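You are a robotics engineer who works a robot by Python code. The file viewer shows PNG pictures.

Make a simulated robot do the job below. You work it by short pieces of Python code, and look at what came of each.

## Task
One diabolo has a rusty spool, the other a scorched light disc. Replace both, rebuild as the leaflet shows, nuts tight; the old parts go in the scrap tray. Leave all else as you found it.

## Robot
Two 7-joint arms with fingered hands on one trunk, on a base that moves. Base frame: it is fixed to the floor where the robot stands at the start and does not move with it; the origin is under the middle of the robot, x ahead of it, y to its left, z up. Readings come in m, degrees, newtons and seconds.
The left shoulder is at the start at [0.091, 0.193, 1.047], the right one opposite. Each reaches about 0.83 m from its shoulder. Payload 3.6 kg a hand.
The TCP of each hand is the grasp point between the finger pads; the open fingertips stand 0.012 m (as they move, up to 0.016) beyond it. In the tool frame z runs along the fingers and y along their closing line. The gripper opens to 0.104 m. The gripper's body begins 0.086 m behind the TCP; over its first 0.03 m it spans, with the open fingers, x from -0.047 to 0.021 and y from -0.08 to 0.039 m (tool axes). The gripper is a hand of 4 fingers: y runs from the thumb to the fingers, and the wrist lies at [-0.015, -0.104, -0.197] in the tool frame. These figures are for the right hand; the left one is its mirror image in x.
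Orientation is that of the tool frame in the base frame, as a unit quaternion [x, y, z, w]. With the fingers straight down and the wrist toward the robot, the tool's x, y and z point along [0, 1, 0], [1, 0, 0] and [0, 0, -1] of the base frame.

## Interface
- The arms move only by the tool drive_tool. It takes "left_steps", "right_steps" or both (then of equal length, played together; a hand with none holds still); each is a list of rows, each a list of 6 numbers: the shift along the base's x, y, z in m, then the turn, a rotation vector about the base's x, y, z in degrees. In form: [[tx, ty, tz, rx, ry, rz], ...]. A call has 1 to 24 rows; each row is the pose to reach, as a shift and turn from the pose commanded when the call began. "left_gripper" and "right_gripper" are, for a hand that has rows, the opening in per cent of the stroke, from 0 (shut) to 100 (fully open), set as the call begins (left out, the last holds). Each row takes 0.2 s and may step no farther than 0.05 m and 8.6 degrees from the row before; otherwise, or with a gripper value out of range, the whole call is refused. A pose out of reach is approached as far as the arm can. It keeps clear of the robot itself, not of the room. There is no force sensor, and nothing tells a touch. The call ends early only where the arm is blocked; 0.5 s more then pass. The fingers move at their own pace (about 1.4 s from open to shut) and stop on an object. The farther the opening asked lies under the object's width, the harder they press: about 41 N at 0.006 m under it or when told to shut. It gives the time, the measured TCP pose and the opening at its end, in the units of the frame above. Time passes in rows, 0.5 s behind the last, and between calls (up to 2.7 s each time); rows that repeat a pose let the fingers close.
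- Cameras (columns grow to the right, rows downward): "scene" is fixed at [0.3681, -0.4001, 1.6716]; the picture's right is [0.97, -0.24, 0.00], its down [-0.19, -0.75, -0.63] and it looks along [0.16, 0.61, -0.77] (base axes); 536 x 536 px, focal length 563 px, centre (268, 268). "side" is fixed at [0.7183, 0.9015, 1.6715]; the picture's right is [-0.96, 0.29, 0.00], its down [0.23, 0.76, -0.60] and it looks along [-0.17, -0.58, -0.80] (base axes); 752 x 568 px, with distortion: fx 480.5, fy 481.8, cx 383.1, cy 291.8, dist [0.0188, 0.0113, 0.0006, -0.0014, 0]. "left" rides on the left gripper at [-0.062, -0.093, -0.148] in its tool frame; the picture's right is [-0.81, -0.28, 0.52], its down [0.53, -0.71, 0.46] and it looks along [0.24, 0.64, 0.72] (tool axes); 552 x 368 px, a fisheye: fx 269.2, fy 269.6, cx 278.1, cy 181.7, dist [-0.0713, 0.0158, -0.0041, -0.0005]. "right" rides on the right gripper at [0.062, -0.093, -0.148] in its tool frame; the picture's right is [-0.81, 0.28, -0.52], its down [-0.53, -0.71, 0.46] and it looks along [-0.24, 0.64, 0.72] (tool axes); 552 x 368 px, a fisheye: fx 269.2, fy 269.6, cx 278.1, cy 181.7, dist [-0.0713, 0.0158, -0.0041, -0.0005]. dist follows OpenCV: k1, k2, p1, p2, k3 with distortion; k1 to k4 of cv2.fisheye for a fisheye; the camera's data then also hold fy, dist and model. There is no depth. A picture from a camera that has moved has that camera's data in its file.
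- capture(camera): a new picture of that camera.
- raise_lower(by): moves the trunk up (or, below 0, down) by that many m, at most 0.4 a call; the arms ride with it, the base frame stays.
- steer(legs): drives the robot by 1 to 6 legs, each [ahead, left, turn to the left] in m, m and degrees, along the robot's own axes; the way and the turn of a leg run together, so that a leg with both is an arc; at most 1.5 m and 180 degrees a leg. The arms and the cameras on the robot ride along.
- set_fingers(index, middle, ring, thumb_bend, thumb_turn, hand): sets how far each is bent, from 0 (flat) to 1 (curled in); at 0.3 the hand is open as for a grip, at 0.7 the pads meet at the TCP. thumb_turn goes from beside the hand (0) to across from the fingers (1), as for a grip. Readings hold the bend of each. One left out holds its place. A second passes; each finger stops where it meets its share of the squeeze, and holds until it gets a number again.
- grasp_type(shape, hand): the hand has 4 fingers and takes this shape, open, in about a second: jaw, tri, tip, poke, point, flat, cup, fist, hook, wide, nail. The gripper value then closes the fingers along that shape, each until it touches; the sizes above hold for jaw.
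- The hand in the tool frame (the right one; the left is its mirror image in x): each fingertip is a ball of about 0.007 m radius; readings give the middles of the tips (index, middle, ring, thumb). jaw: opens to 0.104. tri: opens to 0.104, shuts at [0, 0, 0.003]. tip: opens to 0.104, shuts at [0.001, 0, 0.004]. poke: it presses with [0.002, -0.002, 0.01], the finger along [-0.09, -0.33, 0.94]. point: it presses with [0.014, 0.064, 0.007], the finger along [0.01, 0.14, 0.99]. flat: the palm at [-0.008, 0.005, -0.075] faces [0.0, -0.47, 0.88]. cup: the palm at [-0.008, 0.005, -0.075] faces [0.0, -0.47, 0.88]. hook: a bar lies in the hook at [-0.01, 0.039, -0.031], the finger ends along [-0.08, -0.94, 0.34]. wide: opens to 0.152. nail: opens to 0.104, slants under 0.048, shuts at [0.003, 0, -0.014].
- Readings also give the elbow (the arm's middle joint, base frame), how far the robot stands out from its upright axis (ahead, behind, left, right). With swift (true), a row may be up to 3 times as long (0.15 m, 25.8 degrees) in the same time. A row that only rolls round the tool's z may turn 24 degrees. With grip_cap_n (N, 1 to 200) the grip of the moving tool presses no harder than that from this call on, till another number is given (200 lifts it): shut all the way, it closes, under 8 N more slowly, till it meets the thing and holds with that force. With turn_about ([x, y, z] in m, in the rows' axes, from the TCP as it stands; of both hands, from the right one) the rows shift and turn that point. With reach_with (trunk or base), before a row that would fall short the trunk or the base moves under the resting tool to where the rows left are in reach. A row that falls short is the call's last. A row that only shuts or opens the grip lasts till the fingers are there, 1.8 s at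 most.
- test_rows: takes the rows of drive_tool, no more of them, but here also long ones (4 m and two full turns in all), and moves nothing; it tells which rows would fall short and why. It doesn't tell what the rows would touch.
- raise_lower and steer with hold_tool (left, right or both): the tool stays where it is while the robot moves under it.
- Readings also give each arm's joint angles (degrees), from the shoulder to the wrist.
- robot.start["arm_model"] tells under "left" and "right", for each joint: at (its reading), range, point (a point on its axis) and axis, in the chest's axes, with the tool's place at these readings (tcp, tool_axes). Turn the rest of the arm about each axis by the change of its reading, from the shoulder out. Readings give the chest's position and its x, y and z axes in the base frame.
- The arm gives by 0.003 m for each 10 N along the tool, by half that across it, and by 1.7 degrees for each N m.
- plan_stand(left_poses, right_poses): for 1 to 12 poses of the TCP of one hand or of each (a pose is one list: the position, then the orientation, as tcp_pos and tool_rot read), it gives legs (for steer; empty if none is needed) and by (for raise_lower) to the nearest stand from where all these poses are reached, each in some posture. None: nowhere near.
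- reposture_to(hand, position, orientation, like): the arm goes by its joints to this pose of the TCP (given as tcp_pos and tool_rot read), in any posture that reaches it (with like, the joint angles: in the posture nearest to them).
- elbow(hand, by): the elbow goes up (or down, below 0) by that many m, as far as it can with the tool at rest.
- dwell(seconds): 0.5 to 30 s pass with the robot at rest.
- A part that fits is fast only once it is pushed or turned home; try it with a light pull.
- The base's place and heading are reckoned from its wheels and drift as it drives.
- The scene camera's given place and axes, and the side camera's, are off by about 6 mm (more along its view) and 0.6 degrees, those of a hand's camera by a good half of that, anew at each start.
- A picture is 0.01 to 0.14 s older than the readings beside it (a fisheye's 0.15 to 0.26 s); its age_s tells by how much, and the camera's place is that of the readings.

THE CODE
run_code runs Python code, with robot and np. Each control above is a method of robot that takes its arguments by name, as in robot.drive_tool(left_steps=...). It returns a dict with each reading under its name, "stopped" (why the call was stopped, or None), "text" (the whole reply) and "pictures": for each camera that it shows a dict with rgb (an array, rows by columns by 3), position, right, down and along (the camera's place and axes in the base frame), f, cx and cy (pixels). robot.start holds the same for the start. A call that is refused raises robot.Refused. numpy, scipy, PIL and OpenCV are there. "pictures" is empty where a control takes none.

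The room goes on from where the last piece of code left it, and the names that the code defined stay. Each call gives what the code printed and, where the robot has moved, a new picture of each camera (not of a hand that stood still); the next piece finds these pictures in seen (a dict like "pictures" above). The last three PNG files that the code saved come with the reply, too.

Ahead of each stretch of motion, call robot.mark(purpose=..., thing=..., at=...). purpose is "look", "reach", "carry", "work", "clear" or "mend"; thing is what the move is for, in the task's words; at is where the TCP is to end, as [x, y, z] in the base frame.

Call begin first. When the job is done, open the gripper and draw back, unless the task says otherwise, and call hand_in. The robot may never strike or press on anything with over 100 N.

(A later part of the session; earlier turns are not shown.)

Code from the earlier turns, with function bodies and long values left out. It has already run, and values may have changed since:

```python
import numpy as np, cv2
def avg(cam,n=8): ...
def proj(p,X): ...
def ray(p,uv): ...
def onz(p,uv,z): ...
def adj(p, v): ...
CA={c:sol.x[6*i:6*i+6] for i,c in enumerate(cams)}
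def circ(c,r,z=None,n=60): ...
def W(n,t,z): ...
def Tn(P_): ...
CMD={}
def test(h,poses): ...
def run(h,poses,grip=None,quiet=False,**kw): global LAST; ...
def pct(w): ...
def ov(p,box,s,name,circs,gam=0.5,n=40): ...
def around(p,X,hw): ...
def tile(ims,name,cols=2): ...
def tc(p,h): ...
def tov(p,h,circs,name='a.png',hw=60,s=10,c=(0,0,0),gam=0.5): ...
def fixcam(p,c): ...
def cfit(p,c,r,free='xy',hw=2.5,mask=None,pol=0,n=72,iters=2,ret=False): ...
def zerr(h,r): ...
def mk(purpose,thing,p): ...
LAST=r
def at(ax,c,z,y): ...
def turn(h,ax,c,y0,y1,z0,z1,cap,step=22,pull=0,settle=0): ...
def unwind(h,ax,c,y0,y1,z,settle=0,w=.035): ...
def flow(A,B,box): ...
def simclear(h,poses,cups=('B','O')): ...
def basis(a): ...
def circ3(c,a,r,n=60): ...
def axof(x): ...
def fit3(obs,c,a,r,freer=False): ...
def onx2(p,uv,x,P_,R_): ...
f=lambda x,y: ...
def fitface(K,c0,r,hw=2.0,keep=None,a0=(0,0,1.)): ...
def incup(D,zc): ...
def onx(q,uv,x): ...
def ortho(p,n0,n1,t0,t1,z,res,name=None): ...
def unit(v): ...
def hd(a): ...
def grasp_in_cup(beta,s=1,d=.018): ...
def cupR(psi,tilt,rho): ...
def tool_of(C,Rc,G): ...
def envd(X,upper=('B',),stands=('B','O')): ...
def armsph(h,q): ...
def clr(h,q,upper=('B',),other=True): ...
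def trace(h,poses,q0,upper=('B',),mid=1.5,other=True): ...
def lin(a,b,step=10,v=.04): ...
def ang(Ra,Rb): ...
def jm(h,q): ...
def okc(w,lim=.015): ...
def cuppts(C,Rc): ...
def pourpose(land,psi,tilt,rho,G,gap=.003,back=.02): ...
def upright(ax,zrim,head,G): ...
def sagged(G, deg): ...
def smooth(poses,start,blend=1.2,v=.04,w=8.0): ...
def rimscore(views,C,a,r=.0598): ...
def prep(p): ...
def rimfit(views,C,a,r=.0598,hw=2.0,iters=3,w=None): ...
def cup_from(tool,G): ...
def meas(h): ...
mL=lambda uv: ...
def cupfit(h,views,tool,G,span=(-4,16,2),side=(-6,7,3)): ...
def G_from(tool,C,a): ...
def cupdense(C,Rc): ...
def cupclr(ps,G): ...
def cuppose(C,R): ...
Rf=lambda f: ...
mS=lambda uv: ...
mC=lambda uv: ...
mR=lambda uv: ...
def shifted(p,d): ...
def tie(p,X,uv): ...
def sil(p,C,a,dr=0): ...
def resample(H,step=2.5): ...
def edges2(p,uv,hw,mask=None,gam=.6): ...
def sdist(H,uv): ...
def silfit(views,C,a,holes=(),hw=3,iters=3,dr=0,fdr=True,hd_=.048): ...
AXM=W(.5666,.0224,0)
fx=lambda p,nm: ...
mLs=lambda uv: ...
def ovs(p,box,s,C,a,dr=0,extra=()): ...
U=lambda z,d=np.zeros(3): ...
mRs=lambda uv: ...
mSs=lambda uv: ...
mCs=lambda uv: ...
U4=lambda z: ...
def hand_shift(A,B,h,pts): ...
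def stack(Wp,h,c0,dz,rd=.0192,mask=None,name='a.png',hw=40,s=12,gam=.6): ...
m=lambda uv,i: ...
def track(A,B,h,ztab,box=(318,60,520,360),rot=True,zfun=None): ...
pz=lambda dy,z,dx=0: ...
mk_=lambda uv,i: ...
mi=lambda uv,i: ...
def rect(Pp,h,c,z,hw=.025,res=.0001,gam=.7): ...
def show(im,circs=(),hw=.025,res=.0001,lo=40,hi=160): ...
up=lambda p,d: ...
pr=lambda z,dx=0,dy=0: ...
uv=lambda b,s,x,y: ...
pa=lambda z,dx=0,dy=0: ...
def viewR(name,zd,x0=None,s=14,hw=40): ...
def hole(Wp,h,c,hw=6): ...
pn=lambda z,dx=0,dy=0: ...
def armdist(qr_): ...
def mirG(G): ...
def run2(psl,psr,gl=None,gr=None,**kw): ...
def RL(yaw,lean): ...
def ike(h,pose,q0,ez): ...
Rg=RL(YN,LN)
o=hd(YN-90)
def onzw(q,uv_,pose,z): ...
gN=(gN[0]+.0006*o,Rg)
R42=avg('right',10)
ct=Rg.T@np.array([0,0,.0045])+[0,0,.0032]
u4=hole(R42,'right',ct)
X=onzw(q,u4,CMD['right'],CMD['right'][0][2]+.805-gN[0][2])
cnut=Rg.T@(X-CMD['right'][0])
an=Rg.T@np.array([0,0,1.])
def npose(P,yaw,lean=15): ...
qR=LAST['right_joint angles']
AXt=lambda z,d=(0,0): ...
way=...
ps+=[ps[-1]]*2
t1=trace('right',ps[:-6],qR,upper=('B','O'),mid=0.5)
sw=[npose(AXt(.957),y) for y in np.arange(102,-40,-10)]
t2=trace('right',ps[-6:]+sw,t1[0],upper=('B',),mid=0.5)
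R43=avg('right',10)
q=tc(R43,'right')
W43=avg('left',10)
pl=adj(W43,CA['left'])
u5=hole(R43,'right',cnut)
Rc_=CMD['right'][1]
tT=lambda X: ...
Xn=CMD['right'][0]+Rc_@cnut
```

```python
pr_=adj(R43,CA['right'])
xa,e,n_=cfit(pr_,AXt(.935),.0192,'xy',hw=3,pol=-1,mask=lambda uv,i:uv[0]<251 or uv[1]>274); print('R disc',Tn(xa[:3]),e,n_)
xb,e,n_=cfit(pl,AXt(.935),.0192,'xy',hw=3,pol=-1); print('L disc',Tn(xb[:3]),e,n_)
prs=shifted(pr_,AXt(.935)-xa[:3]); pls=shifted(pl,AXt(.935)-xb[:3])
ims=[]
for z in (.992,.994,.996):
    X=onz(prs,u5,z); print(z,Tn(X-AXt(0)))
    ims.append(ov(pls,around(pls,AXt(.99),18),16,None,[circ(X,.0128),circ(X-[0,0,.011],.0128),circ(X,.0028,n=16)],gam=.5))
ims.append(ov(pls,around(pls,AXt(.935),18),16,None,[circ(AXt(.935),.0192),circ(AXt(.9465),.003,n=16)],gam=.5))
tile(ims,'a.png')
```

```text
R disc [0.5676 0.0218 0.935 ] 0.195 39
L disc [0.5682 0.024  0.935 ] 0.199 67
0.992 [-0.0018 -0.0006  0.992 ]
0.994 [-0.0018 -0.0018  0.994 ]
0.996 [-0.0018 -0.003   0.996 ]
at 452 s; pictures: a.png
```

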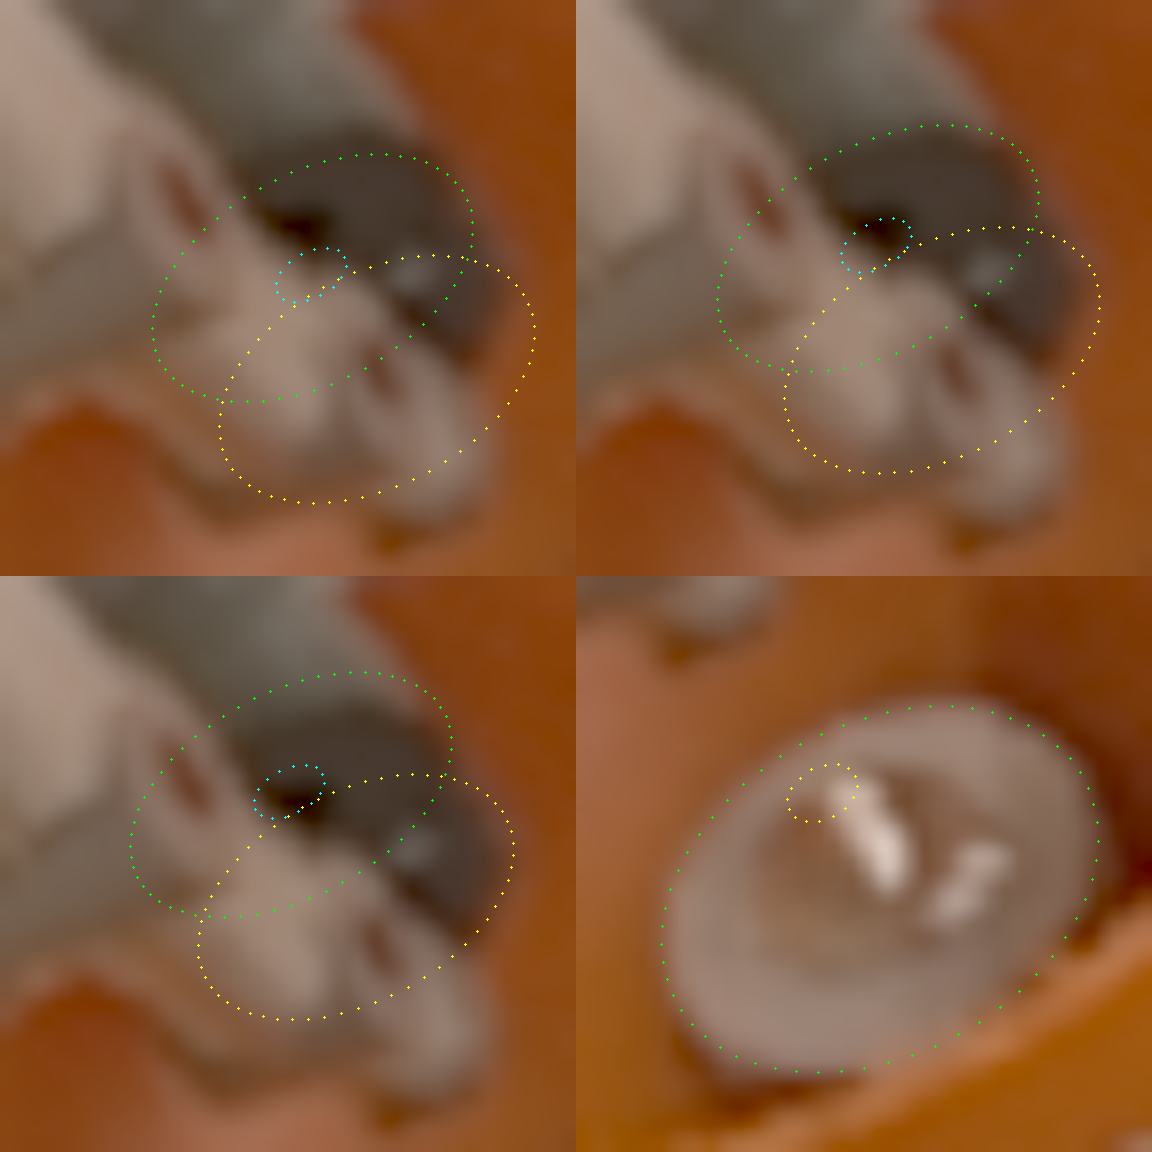

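```python
q=tc(R43,'right'); Xn=onzw(q,u5,CMD['right'],.994); cnut=Rc_.T@(Xn-CMD['right'][0]); print(cnut)
def cmdcam(Pp,h):
    q=tc(Pp,h); p,R=CMD[h]; o=dict(q); o['position']=p+R@q['position']
    for k in ('right','down','along'): o[k]=R@q[k]
    return o
pc=cmdcam(R43,'right')
xa,e,n_=cfit(pc,AXt(.935),.0192,'xy',hw=3,pol=-1,mask=lambda uv,i:uv[0]<251 or uv[1]>274); print('disc in cmd frame',Tn(xa[:3]),e,'nut',Tn(Xn))
rm=lambda uv,i:uv[0]<268 or uv[1]>296
xm0,e,n_=cfit(pc,AXt(.974),.0595,'xyz',hw=3,mask=rm,n=120); print('rim',Tn(xm0[:3]),e,n_)
AXR=xa[:2].copy(); AXr=lambda z:np.r_[AXR,z]
ps=[npose(AXr(z),102) for z in (.990,.982,.974,.969,.967,.967,.967)]
r=run('right',ps,grip_cap_n=5)
R44=avg('right',10); pc=cmdcam(R44,'right'); W44=avg('left',10); pl=shifted(adj(W44,CA['left']),AXt(.935)-xb[:3])
xm,e,n_=cfit(pc,AXt(.974),.0595,'xyz',hw=3,mask=rm,n=120); print('rim',Tn(xm[:3]),e,n_,'change',Tn(xm[:3]-xm0[:3]))
u6=hole(R44,'right',cnut); print(u6)
ov(pc,around(pc,AXt(.955),45),12,'a.png',[circ(AXr(.967),.0128),circ(AXr(.956),.0128),circ(AXr(.935),.0192)],gam=.5)
ov(pl,around(pl,AXt(.955),30),18,'b.png',[circ(AXt(.967),.0128),circ(AXt(.956),.0128),circ(AXt(.935),.0192),circ(AXt(.9465),.003,n=16),circ(AXt(.951),.008)],gam=.5);
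```

```text
[ 0.0009 -0.0003 -0.0033]
disc in cmd frame [0.5678 0.0226 0.935 ] 0.223 nut [0.5662 0.0207 0.994 ]
rim [0.5672 0.0226 0.973 ] 0.417 56
t=453.1 stopped=None
 right: T=[0.5694 0.0217 0.9627] yaw=102.1 err(mm,T)=[ 1.7 -1.2 -0.9] roterr=[-0.   -0.1   0.09] w=0.0221 q=[138.9, 26.8, -93.3, 88.8, 137.1, -73.8, -39.3] elbow=[ 0.4924 -0.3025  1.1277]
   tips=[[0.0, 0.0166, 0.0043], [-0.0087, -0.0029, -0.0563], [-0.0255, -0.0054, -0.0638], [-0.0001, -0.0194, 0.0031]] bend=[0.62, 1.0, 1.0, 0.62, 1.0]
rim [0.567  0.0235 0.9745] 0.229 63 change [-0.0002  0.0009  0.0015]
[273.2372 229.0399]
at 453 s; pictures: scene, right, side, a.png, b.png
```

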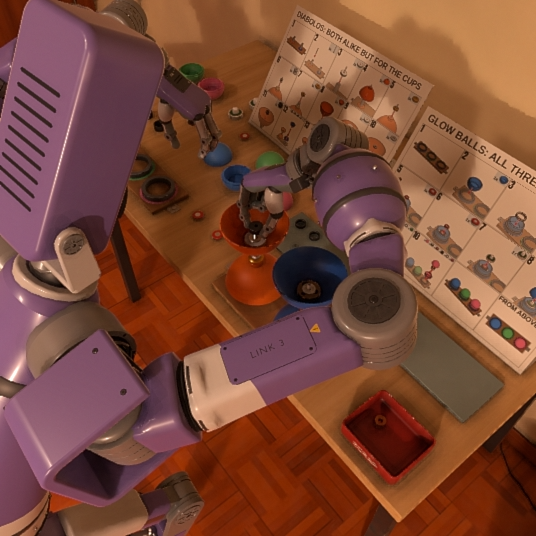

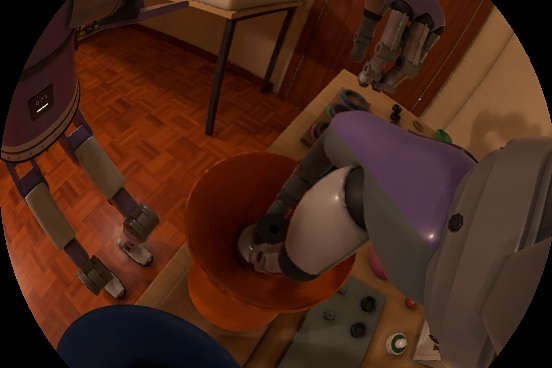

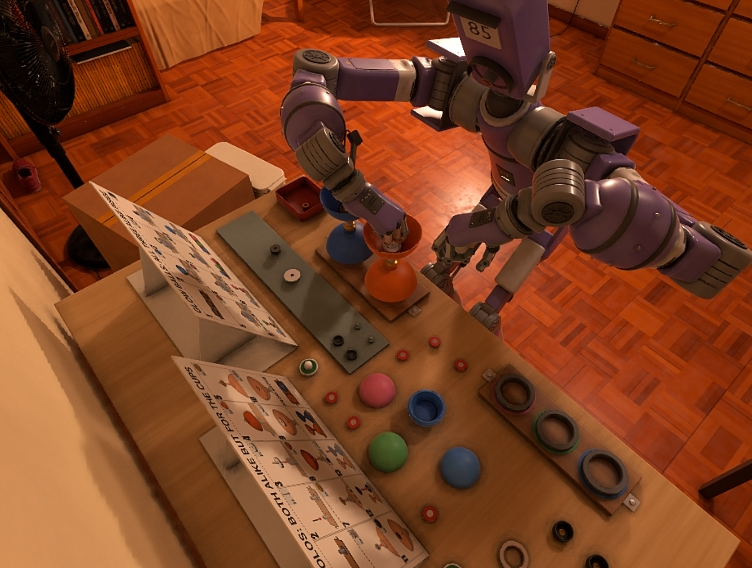

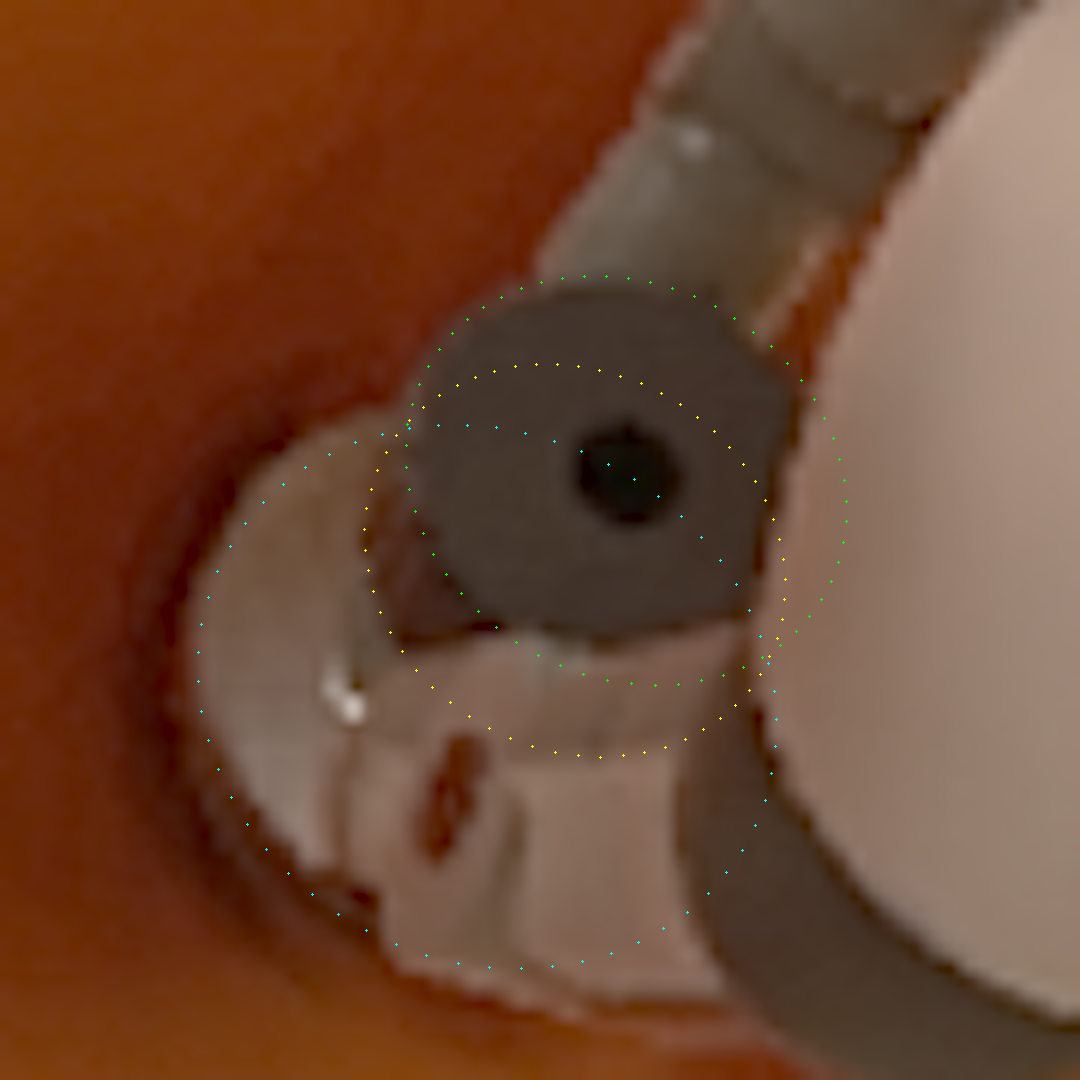

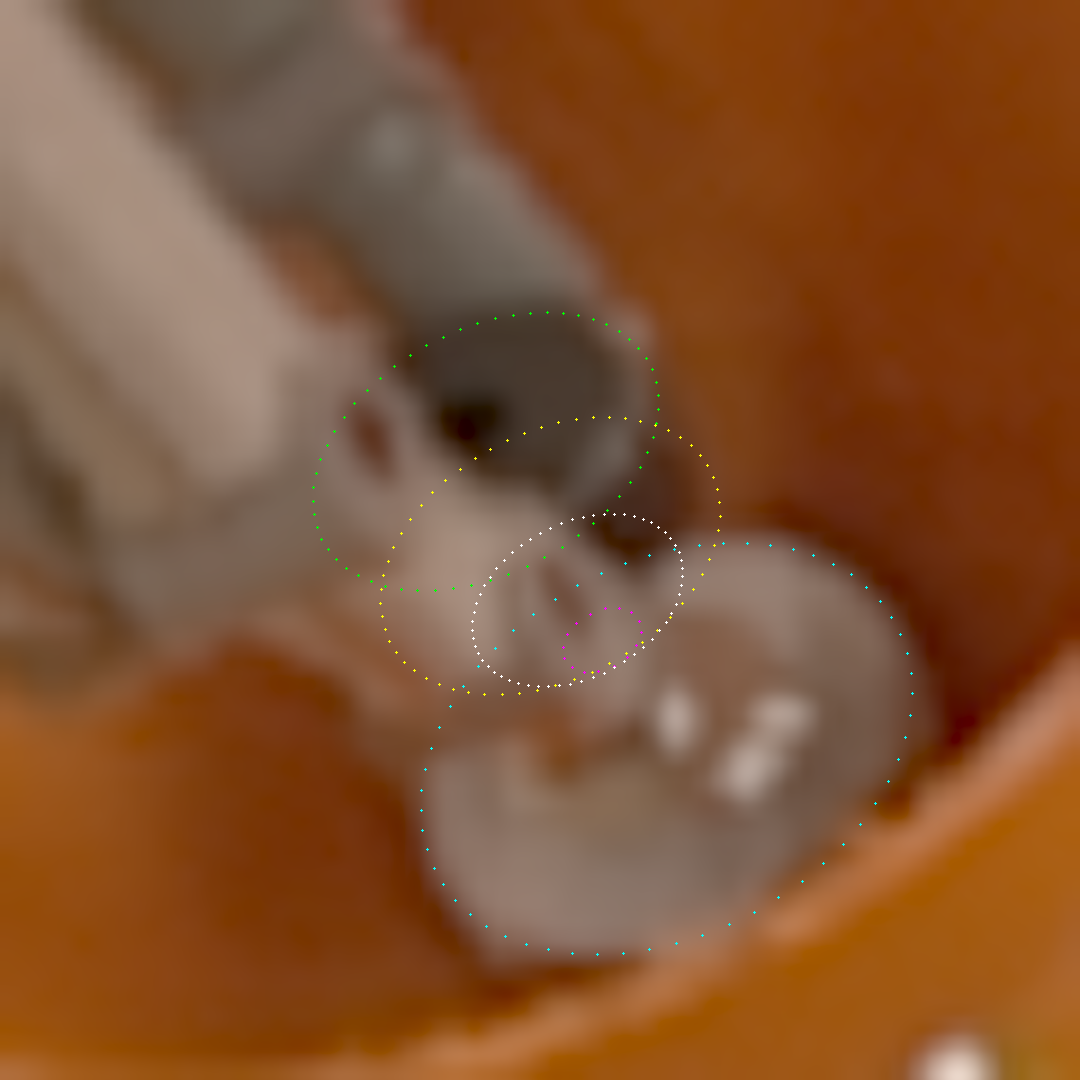

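```python
AXR=AXR+W(-.0005,.0005,0)[:2]
ps=[npose(AXr(z),102) for z in (.9655,.963,.961,.9595,.9585,.9585,.9585)]
r=run('right',ps,grip_cap_n=5); print(zerr('right',r))
R45=avg('right',10); pc=cmdcam(R45,'right'); W45=avg('left',10); pl=shifted(adj(W45,CA['left']),AXt(.935)-xb[:3])
xm,e,n_=cfit(pc,AXt(.974),.0595,'xyz',hw=3,mask=rm,n=120); print('rim',Tn(xm[:3]),e,n_)
u7=hole(R45,'right',cnut); print(u7)
a=ov(pc,around(pc,AXt(.95),30),10,None,[circ(AXr(.9585),.0128),circ(AXr(.9475),.0128),circ(AXr(.935),.0192)],gam=.5)
b=ov(pl,around(pl,AXt(.95),25),12,None,[circ(AXt(.9585),.0128),circ(AXt(.9475),.0128),circ(AXt(.935),.0192)],gam=.5)
tile([a,b],'a.png')
```

```text
t=454.8 stopped=None
 right: T=[0.5676 0.0228 0.9538] yaw=102.1 err(mm,T)=[ 0.3 -0.6 -1.3] roterr=[-0.   -0.1   0.09] w=0.0225 q=[138.0, 26.9, -93.5, 89.7, 136.3, -72.7, -39.2] elbow=[ 0.4941 -0.3051  1.1248]
   tips=[[0.0, 0.0166, 0.0043], [-0.0087, -0.0029, -0.0563], [-0.0255, -0.0054, -0.0638], [0.0, -0.0182, 0.0031]] bend=[0.62, 1.0, 1.0, 0.62, 1.0]
(np.float64(-1.3), np.float64(-1.9))
rim [0.5677 0.0223 0.9748] 0.24 61
[273.5475 228.8538]
at 455 s; pictures: scene, right, side, a.png
```

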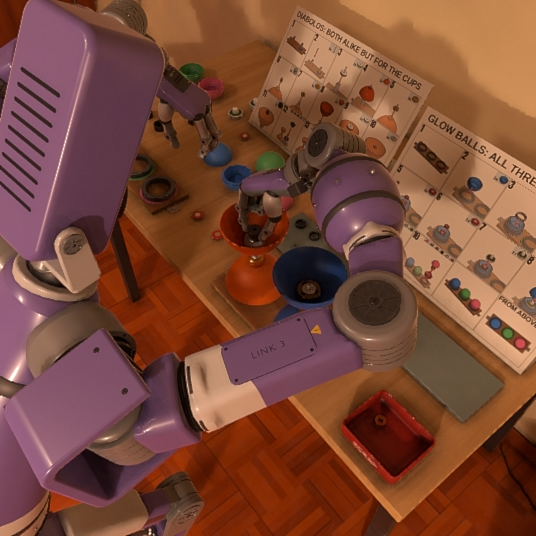

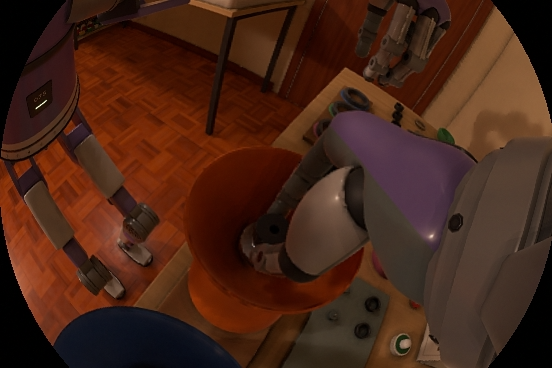

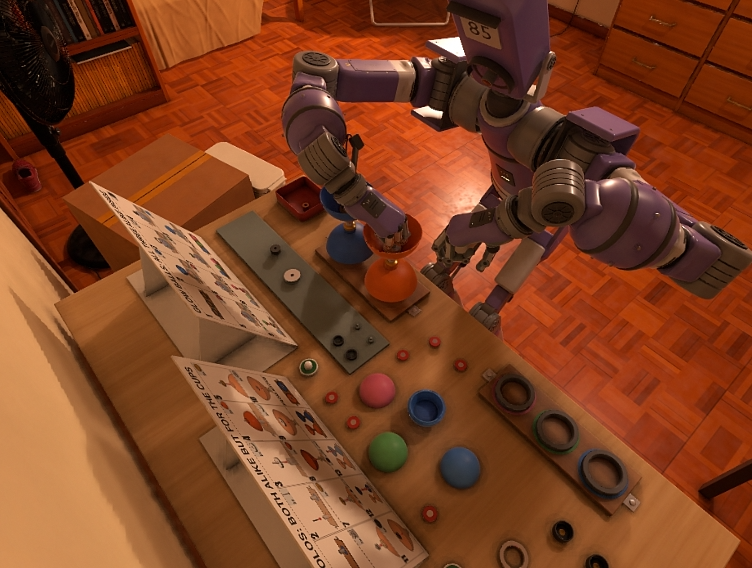

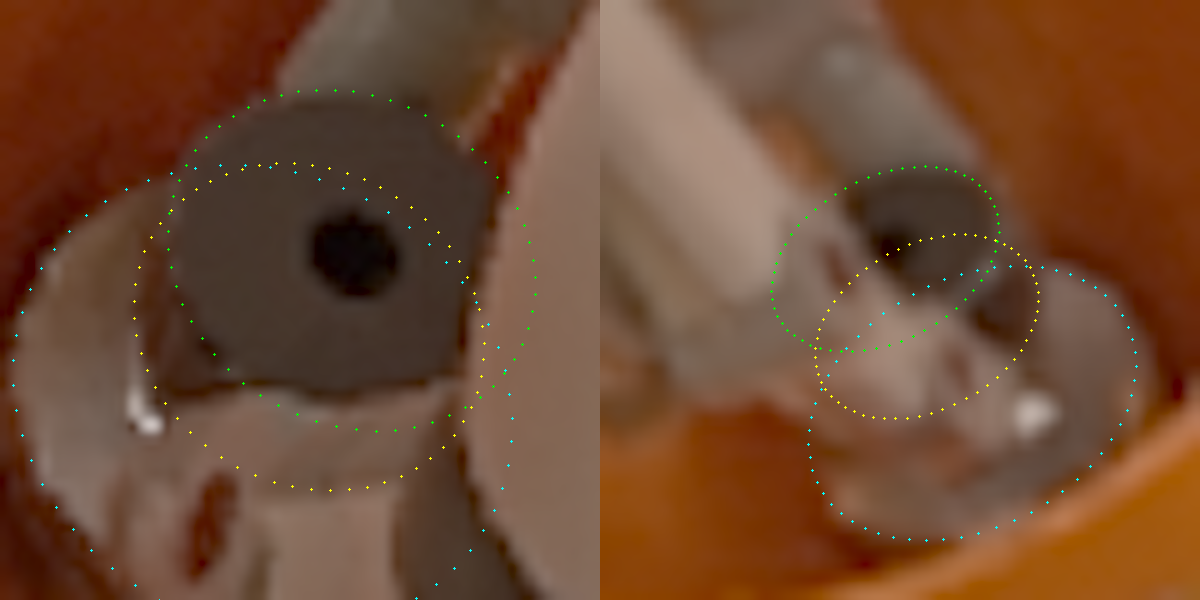

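```python
mk('work','nut',npose(AXr(.956),-25)[0])
ps=[npose(AXr(z),102) for z in (.9572,.9562,.9562)]
r=run('right',ps,grip_cap_n=5); print(zerr('right',r))
R46=avg('right',10); pc=cmdcam(R46,'right')
xm,e,n_=cfit(pc,AXt(.974),.0595,'xyz',hw=3,mask=rm,n=120); print('rim',Tn(xm[:3]),e,n_)
print(hole(R46,'right',cnut))
sw=[npose(AXr(.956),y) for y in np.arange(102,-26,-7)]
print(test('right',sw))
```

```text
t=455.6 stopped=None
 right: T=[0.5668 0.024  0.9519] yaw=102.1 err(mm,T)=[-0.4  0.6 -0.9] roterr=[-0.   -0.1   0.09] w=0.0226 q=[137.8, 26.8, -93.5, 89.6, 136.1, -72.6, -39.3] elbow=[ 0.4939 -0.3058  1.1209]
   tips=[[0.0, 0.0166, 0.0043], [-0.0087, -0.0029, -0.0563], [-0.0255, -0.0054, -0.0638], [-0.0001, -0.0183, 0.0031]] bend=[0.62, 1.0, 1.0, 0.62, 1.0]
(np.float64(-0.9), np.float64(-1.1))
rim [0.5667 0.0236 0.9705] 0.299 57
[275.0373 229.2489]
every row is in reach
right fingertips at the last pose, as now bent (base frame): [[0.524, 0.257, 0.949], [0.504, 0.233, 1.005], [0.502, 0.215, 1.008], [0.489, 0.256, 0.95]]
at 456 s; pictures: scene, side
```

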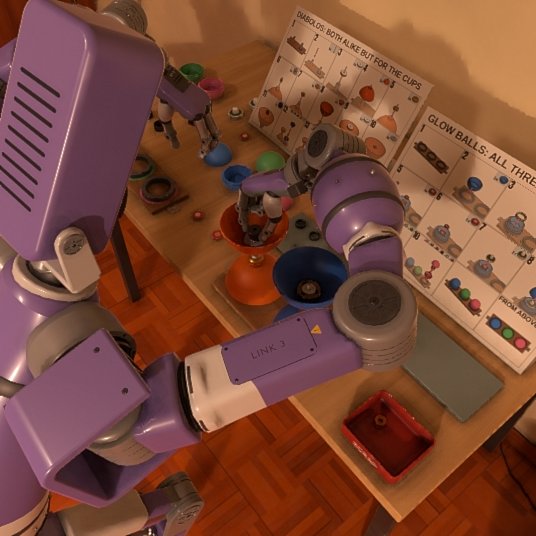

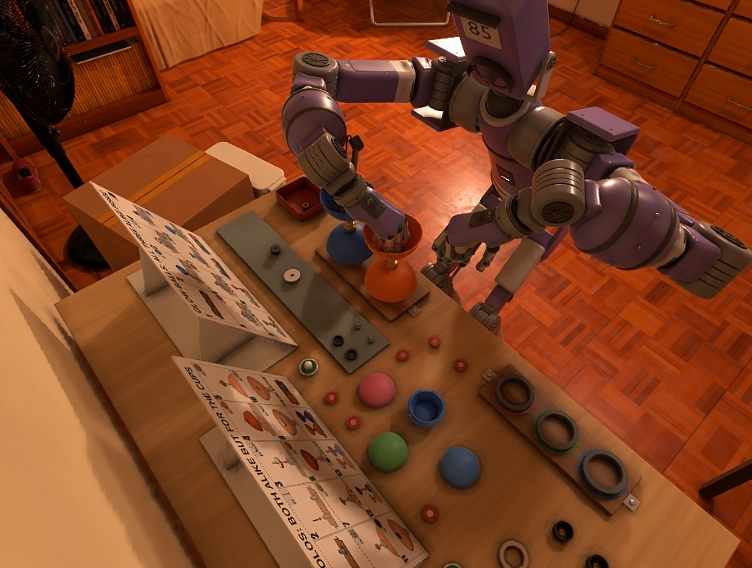

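```python
wts=np.r_[.4,.8,np.ones(14),.8,.4]; f=np.cumsum(wts)/wts.sum()
ps=[npose(AXr(.9562-.0008*k),102-127*k) for k in f]; ps+=[ps[-1]]*2
r=run('right',ps,grip_cap_n=6); print(zerr('right',r))
R47=avg('right',10); pc=cmdcam(R47,'right'); W47=avg('left',10); pl=shifted(adj(W47,CA['left']),AXt(.935)-xb[:3])
xm,e,n_=cfit(pc,AXt(.974),.0595,'xy',hw=3,mask=rm,n=120); print('rim',Tn(xm[:3]),e,n_)
u8=hole(R47,'right',cnut); print(u8)
a=ov(pc,around(pc,AXt(.95),30),10,None,[circ(AXr(.9555),.0128),circ(AXr(.9445),.0128),circ(AXr(.935),.0192)],gam=.5)
b=ov(pl,around(pl,AXt(.95),25),12,None,[circ(AXt(.9555),.0128),circ(AXt(.9445),.0128),circ(AXt(.935),.0192)],gam=.5)
tile([a,b],'a.png')
```

```text
t=459.7 stopped=None
 right: T=[0.5684 0.0221 0.9517] yaw=-25.1 err(mm,T)=[ 0.9 -0.8 -0.3] roterr=[ 0.16  0.26 -0.05] w=0.0227 q=[150.9, 21.0, -95.9, 127.7, 74.8, -92.7, 135.9] elbow=[ 0.484  -0.2767  1.1877]
   tips=[[0.0, 0.0166, 0.0043], [-0.0091, -0.0026, -0.0597], [-0.0254, -0.0043, -0.0664], [-0.0007, -0.0183, 0.0029]] bend=[0.62, 1.0, 1.0, 0.61, 1.0]
(np.float64(-0.3), np.float64(0.7))
rim [0.5677 0.0226 0.974 ] 0.08 63
[274.9517 229.0125]
at 460 s; pictures: scene, right, side, a.png
```

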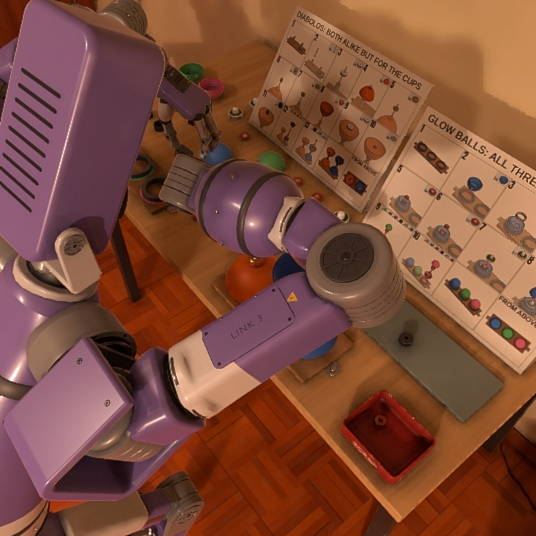

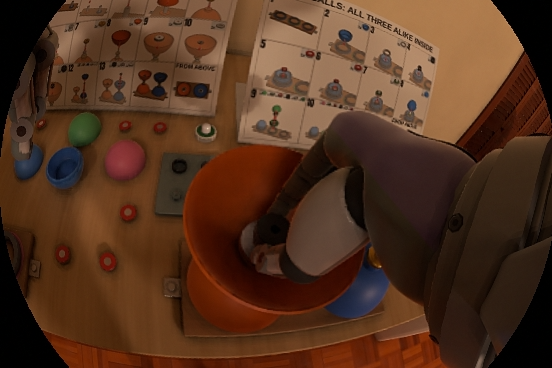

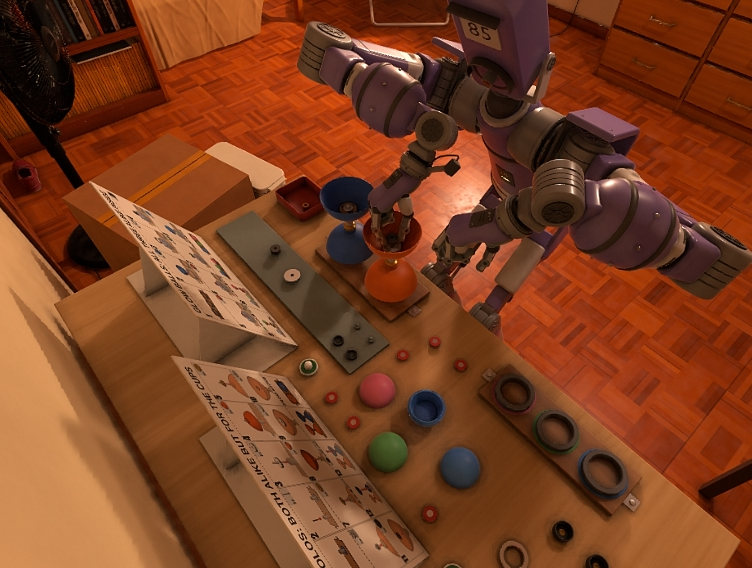

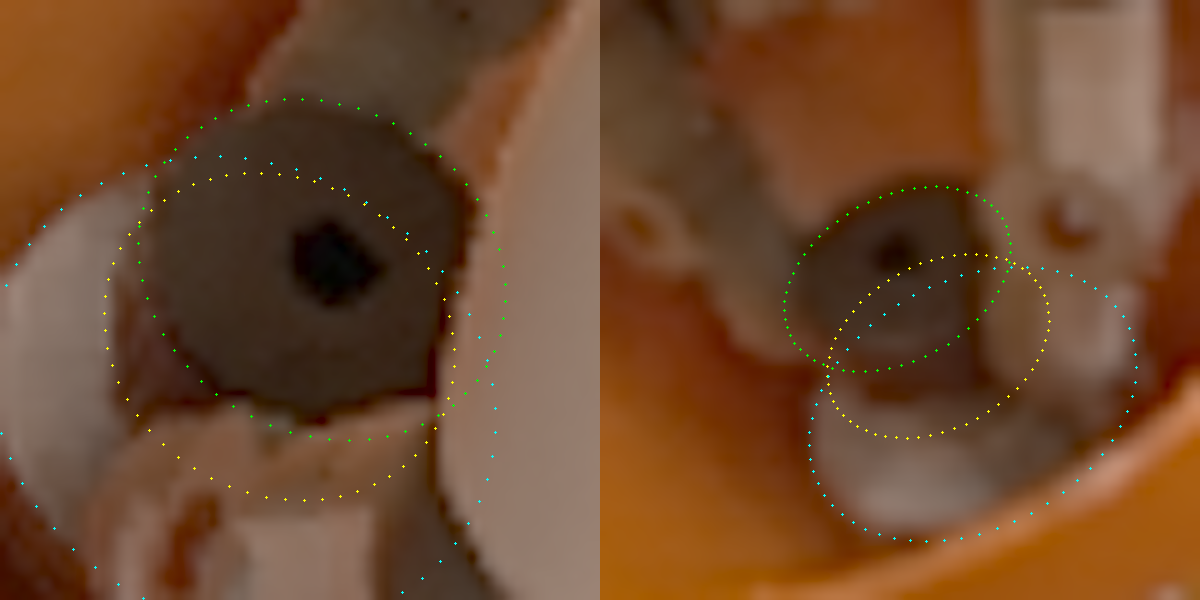

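```python
qR=LAST['right_joint angles']; AXR=np.array(xm[:2]); print(Tn(AXr(0)))
c0=np.zeros(2)
ys=list(np.arange(-25,166,10))
t=trace('right',[at(AXr(0),c0,.955,y) for y in ys],qR,upper=('B',),mid=.5)
for y,q_ in zip(ys,t[4]): print(y,np.round(q_),{k:round(v,3) for k,v in clr('right',q_,('B',)).items() if k in('B','arm','leaf')})
ys=list(np.arange(-25,-76,-10))
t=trace('right',[at(AXr(0),c0,.955,y) for y in ys],qR,upper=('B',),mid=.5)
for y,q_ in zip(ys,t[4]): print(y,np.round(q_),{k:round(v,3) for k,v in clr('right',q_,('B',)).items() if k in('B','arm','leaf')})
print(test('right',[at(AXr(0),c0,.955,y) for y in np.arange(-25,166,10)]))
print(test('right',[at(AXr(0),c0,.955,y) for y in np.arange(-25,-76,-10)]))
```

```text
[0.5677 0.0226 0.    ]
-25 [153.  13. -97. 117.  85. -99. 125.] {'B': 0.04, 'leaf': 0.251, 'arm': 0.048}
-15 [153.  16. -96. 120.  81. -95. 117.] {'B': 0.043, 'leaf': 0.247, 'arm': 0.066}
-5 [151.  20. -95. 123.  78. -91. 107.] {'B': 0.047, 'leaf': 0.244, 'arm': 0.085}
5 [150.  23. -94. 125.  75. -86.  98.] {'B': 0.052, 'leaf': 0.242, 'arm': 0.105}
15 [148.  27. -93. 126.  74. -81.  87.] {'B': 0.056, 'leaf': 0.24, 'arm': 0.114}
25 [146.  30. -91. 126.  74. -75.  75.] {'B': 0.06, 'leaf': 0.239, 'arm': 0.112}
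35 [144.  33. -90. 125.  76. -70.  63.] {'B': 0.056, 'leaf': 0.262, 'arm': 0.11}
45 [142.  35. -89. 124.  80. -66.  49.] {'B': 0.051, 'leaf': 0.261, 'arm': 0.108}
55 [139.  37. -87. 121.  86. -62.  35.] {'B': 0.046, 'leaf': 0.26, 'arm': 0.106}
65 [137.  37. -85. 118.  93. -61.  19.] {'B': 0.042, 'leaf': 0.281, 'arm': 0.104}
75 [135.  37. -83. 115. 100. -61.   4.] {'B': 0.04, 'leaf': 0.276, 'arm': 0.102}
85 [132.  36. -81. 111. 106. -64. -10.] {'B': 0.038, 'leaf': 0.27, 'arm': 0.099}
95 [130.  34. -79. 106. 112. -68. -23.] {'B': 0.038, 'leaf': 0.258, 'arm': 0.096}
105 [128.  31. -77. 101. 116. -73. -35.] {'B': 0.039, 'leaf': 0.247, 'arm': 0.094}
115 [127.  28. -76.  96. 120. -79. -45.] {'B': 0.041, 'leaf': 0.232, 'arm': 0.093}
125 [126.  25. -75.  92. 123. -85. -55.] {'B': 0.044, 'leaf': 0.217, 'arm': 0.093}
135 [126.  21. -74.  87. 124. -91. -64.] {'B': 0.048, 'leaf': 0.205, 'arm': 0.092}
145 [126.  18. -74.  82. 126. -98. -73.] {'B': 0.053, 'leaf': 0.196, 'arm': 0.092}
155 [ 126.   14.  -74.   78.  126. -104.  -81.] {'B': 0.057, 'leaf': 0.189, 'arm': 0.092}
165 [ 127.   11.  -75.   75.  126. -110.  -90.] {'B': 0.05, 'leaf': 0.185, 'arm': 0.092}
-25 [153.  13. -97. 117.  85. -99. 125.] {'B': 0.04, 'leaf': 0.251, 'arm': 0.048}
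-35 [ 153.    9.  -98.  113.   89. -103.  133.] {'B': 0.037, 'leaf': 0.253, 'arm': 0.031}
-45 [ 153.    7.  -98.  108.   93. -106.  140.] {'B': 0.036, 'leaf': 0.255, 'arm': 0.018}
-55 [ 153.    4.  -99.  104.   97. -109.  148.] {'B': 0.035, 'leaf': 0.257, 'arm': 0.007}
-65 [ 153.    2. -101.   99.  102. -111.  155.] {'B': 0.035, 'leaf': 0.26, 'arm': 0.005}
-75 [ 153.   -0. -102.   94.  107. -113.  161.] {'B': 0.036, 'leaf': 0.263, 'arm': 0.009}
right hand would fall short: row 20 (row 20: joint 1, 7 at its end (1 is at the shoulder); short by 0.002 m and 105.0 degrees; another posture of the arm reaches the last pose; with reach_with the robot looks for a place from which the rows are in reach)
right fingertips at the last pose, as now bent (base frame): [[0.49, 0.253, 0.951], [0.507, 0.265, 1.014], [0.507, 0.281, 1.021], [0.525, 0.259, 0.952]]
every row is in reach
right fingertips at the last pose, as now bent (base frame): [[0.518, 0.243, 0.951], [0.499, 0.252, 1.014], [0.485, 0.243, 1.021], [0.495, 0.27, 0.952]]
at 460 s; pictures: scene, side
```

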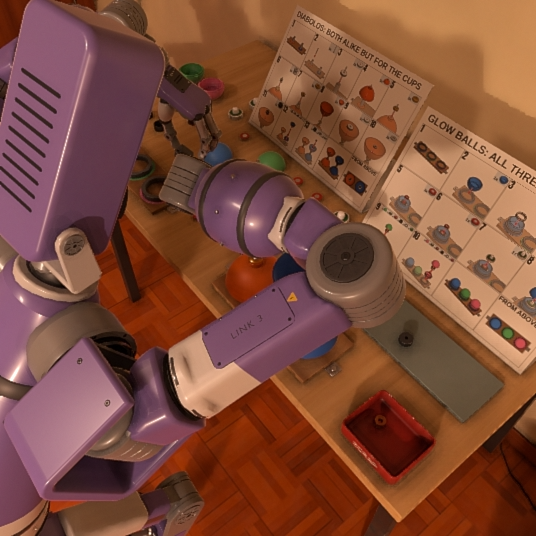

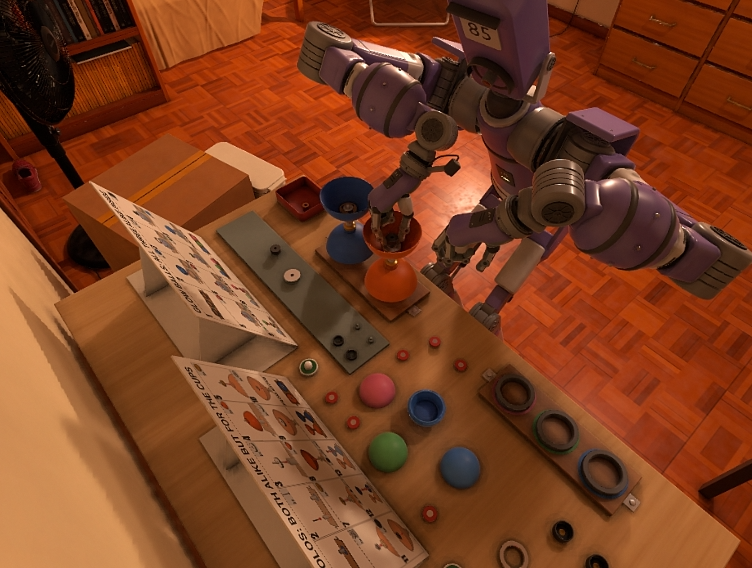

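```python
mk('clear','nut',AXr(.998))
p0=tuple(CMD['right'])
ps=[p0,p0,(p0[0]+[0,0,.004]-.002*p0[1][:,2],p0[1]),(AXr(.972),RL(-22,11)),(AXr(.99),RL(-17,5)),(AXr(.998),RL(-12,0))]
run('right',ps,grip=pct(.036),quiet=True)
mk('reach','nut',AXr(.9555))
r=robot.grasp_type(shape='tri',hand='right')
ys=[-4,12,34,56,78,100,121,138,148,150,150,150]; zs=[.998,.998,.997,.994,.988,.980,.972,.965,.9595,.9562,.956,.956]
ps=[at(AXr(0),c0,z,y) for y,z in zip(ys,zs)]
try: r=run('right',ps,grip=pct(.036))
except robot.Refused as e: print(e); r=run('right',ps,grip=pct(.036),swift=True)
def nutview(name='a.png',zt=.957,left=True):
    Rp=avg('right',8); pc=cmdcam(Rp,'right'); zc=CMD['right'][0][2]
    u=hole(Rp,'right',np.r_[0,0,zc-zt]); q=tc(Rp,'right')
    xm,e,n_=cfit(q,np.r_[0,0,zc-.974],.0595,'xyz',hw=3,mask=lambda uv,i:uv[0]<268 or uv[1]>296,n=120)
    lat=np.array([.832,.555]); X=onz(q,u,zc-zt)
    print('hole',np.round(u,2),'at zt',np.round(X*1000,1),'rim',np.round(xm[:3]*1000,1),e)
    tov(Rp,'right',[circ(X,.0125),circ(np.r_[X[:2],zc-.935],.0192)],name=name,hw=40,s=12,c=X,gam=.5)
    return Rp,X,xm
R48,X,xm=nutview()
```

```text
row 4 steps farther than a row can; nothing moved
t=465.7 stopped=None
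 right: T=[0.568  0.0211 0.9563] yaw=150.0 err(mm,T)=[ 0.4 -1.6  0.3] roterr=[0.33 0.1  0.05] w=0.0361 q=[125.2, 16.1, -72.1, 80.4, 125.2, -101.8, -76.4] elbow=[ 0.5164 -0.2535  1.0677]
   tips=[[0.0087, 0.0253, 0.0042], [-0.0084, 0.0249, 0.0039], [-0.0248, -0.0072, -0.0545], [0.0001, -0.0261, 0.0033]] bend=[0.57, 0.56, 0.95, 0.56, 1.0]
hole [274.29 231.56] at zt [-0.8 -0.5 -1. ] rim [ 31.6  -7.7 -54.4] 0.0
at 466 s; pictures: scene, right, side, a.png
```

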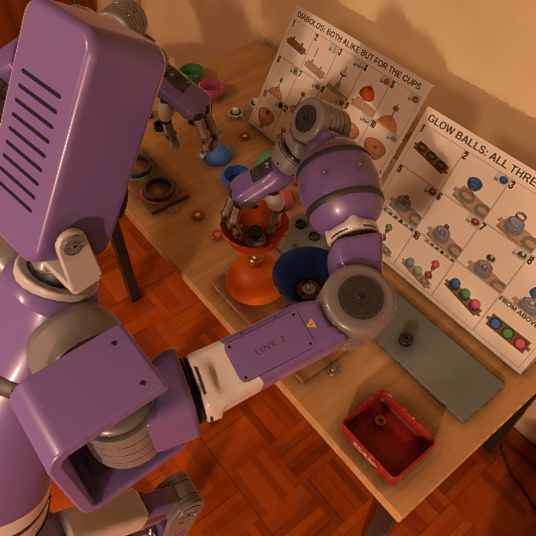

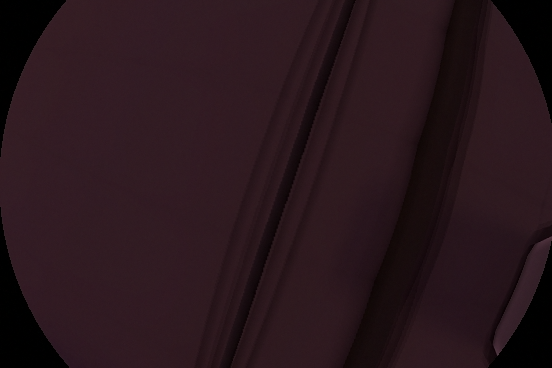

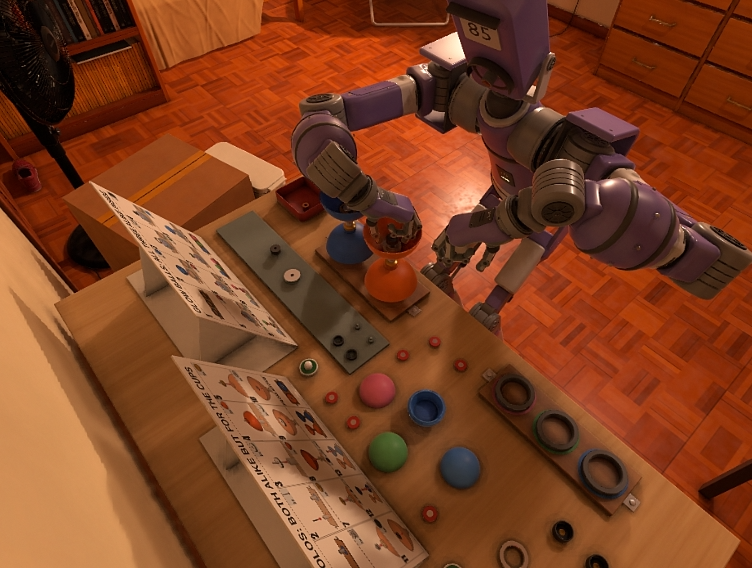

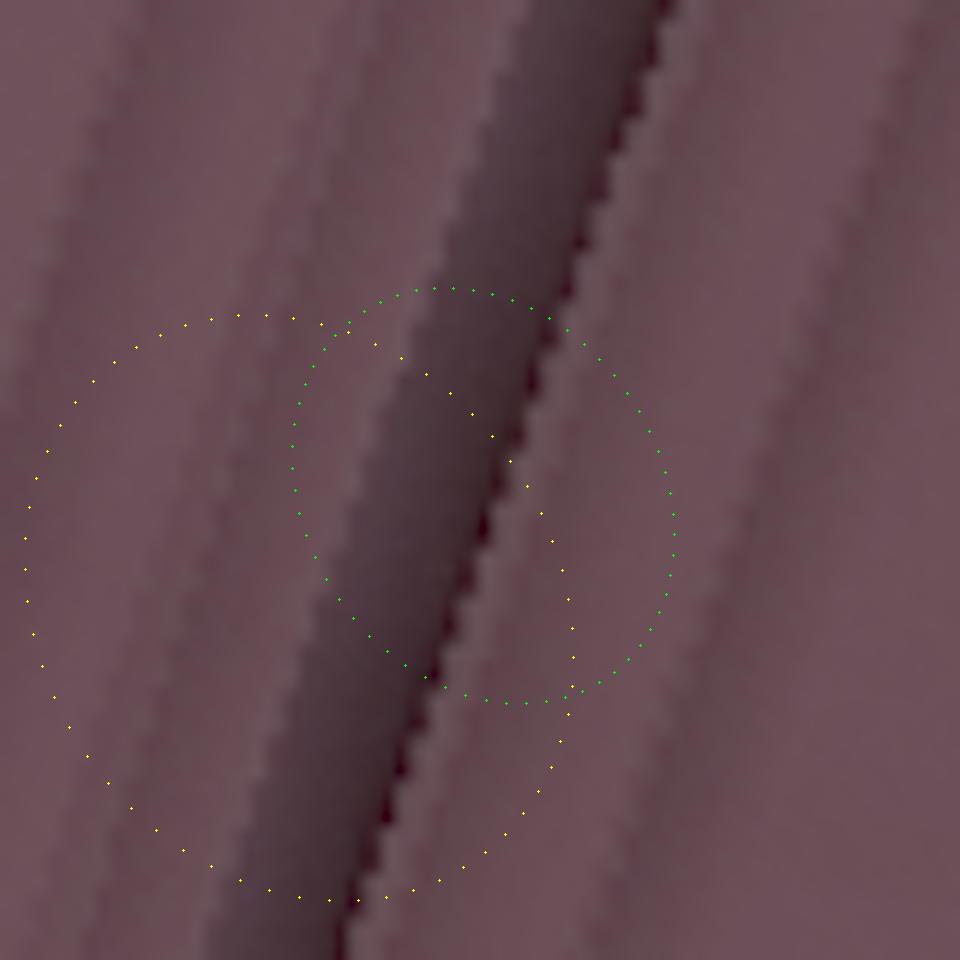

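```python
W48=avg('left',10); pl=shifted(adj(W48,CA['left']),AXt(.935)-xb[:3]); Sc=avg('scene',8)
b=ov(pl,around(pl,AXt(.95),30),10,None,[circ(AXt(.957),.0125),circ(AXt(.935),.0192)],gam=.5)
pt,Rt=meas('right'); tips=[pt+Rt@np.array(t_) for t_ in LAST['right_fingertips']]
ps_c=fixcam(Sc,'scene')
a=ov(ps_c,around(ps_c,AXt(.95),30),10,None,[circ(AXt(.957),.0125),np.array(tips)],gam=.5)
tile([a,b],'a.png')
```

```text
at 466 s; pictures: a.png
```

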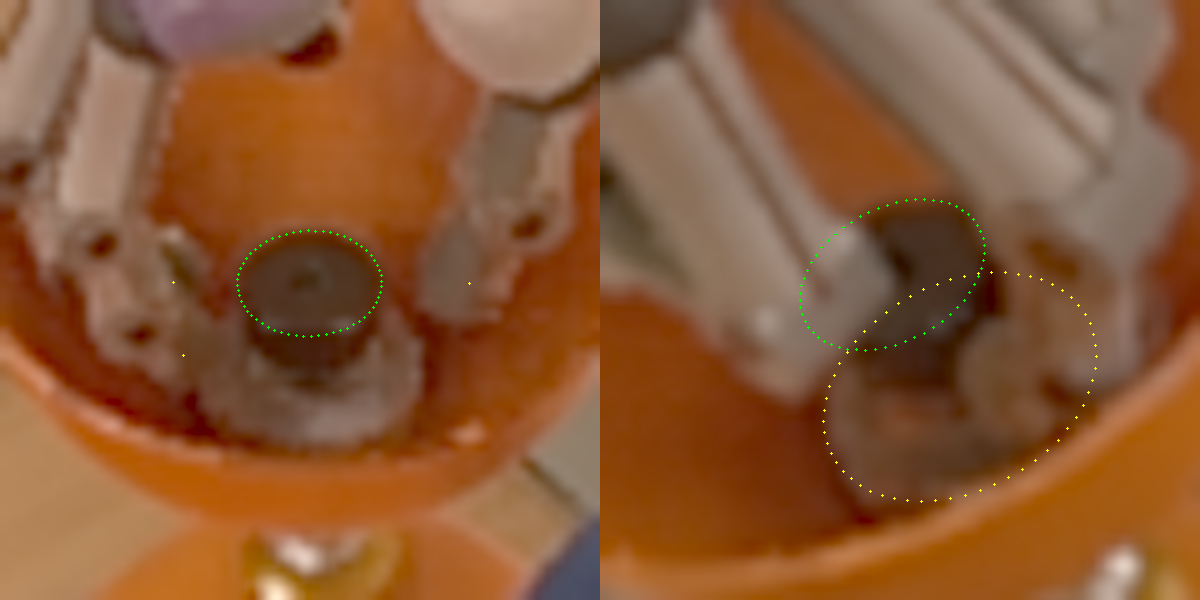

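```python
def holeuv(p,X,hw=5):
    u,v=proj(p,X)[0]; g=p['f32'].mean(2)
    for it in range(4):
        u0,v0=int(round(u)),int(round(v)); pt=g[v0-hw:v0+hw+1,u0-hw:u0+hw+1]; th=pt.min()+.7*(np.median(pt)-pt.min())
        w_=np.clip(th-pt,0,None); yy,xx=np.mgrid[-hw:hw+1,-hw:hw+1]; u=u0+(w_*xx).sum()/w_.sum(); v=v0+(w_*yy).sum()/w_.sum(); hw=max(hw-1,3)
    return np.array([u,v])
def height(p,uv_,ax):
    d=ray(p,uv_); o=p['position']; s=((ax[:2]-o[:2])@d[:2])/(d[:2]@d[:2]); X=o+s*d; return round(X[2],4),round(float(np.cross(d[:2]/np.linalg.norm(d[:2]),X[:2]-ax[:2]))*1000,1)
def nutcheck(zt,name='a.png'):
    Rp=avg('right',8); Wp=avg('left',12); zc=CMD['right'][0][2]; q=tc(Rp,'right')
    xm,e,n_=cfit(q,np.r_[0,0,zc-.974],.0595,'xyz',hw=3,mask=lambda uv,i:uv[0]<268 or uv[1]>296,n=120)
    u=hole(Rp,'right',np.r_[0,0,zc-zt]); hz,lt=height(q,u,xm)
    pl=shifted(adj(Wp,CA['left']),AXt(.935)-xb[:3]); ul=holeuv(pl,AXt(zt),4)
    print('rim(tool)',np.round(xm[:3]*1000,1),e,'| nut under rim (right cam) mm',round((hz-xm[2])*1000,1),'lat',lt,'| left cam uv',np.round(ul,2),height(pl,ul,AXt(0)))
    a=tov(Rp,'right',[circ(np.r_[xm[:2],hz],.0125)],name=None,hw=30,s=10,c=(0,0,.005),gam=.5)
    b=ov(pl,around(pl,AXt(.95),25),12,None,[circ(AXt(zt),.0125),circ(AXt(.935),.0192)],gam=.5); tile([a,b],name)
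    return Rp,Wp
mk('work','nut',AXr(.9515))
r=turn('right',AXr(0),c0,150,-25,.9555,.955,12,step=22,settle=2); print(r['right_fingertips'])
R49,W49=nutcheck(.957)
```

```text
turn 150 -25 [-0.0011  0.001 ] 0.0169 0.0186 [148.8, 13.1, -92.4, 116.7, 81.9, -104.6, 124.4] (np.float64(1.3), np.float64(0.5))
[[0.008, 0.0152, 0.0037], [-0.009, 0.0159, 0.0043], [-0.0248, -0.0052, -0.0647], [-0.0006, -0.0159, 0.0023]]
rim(tool) [ -0.1   0.2 -19.3] 0.142 | nut under rim (right cam) mm 19.3 lat 0.8 | left cam uv [330.18 105.74] (np.float64(0.958), -1.3)
at 469 s; pictures: scene, right, side, a.png
```

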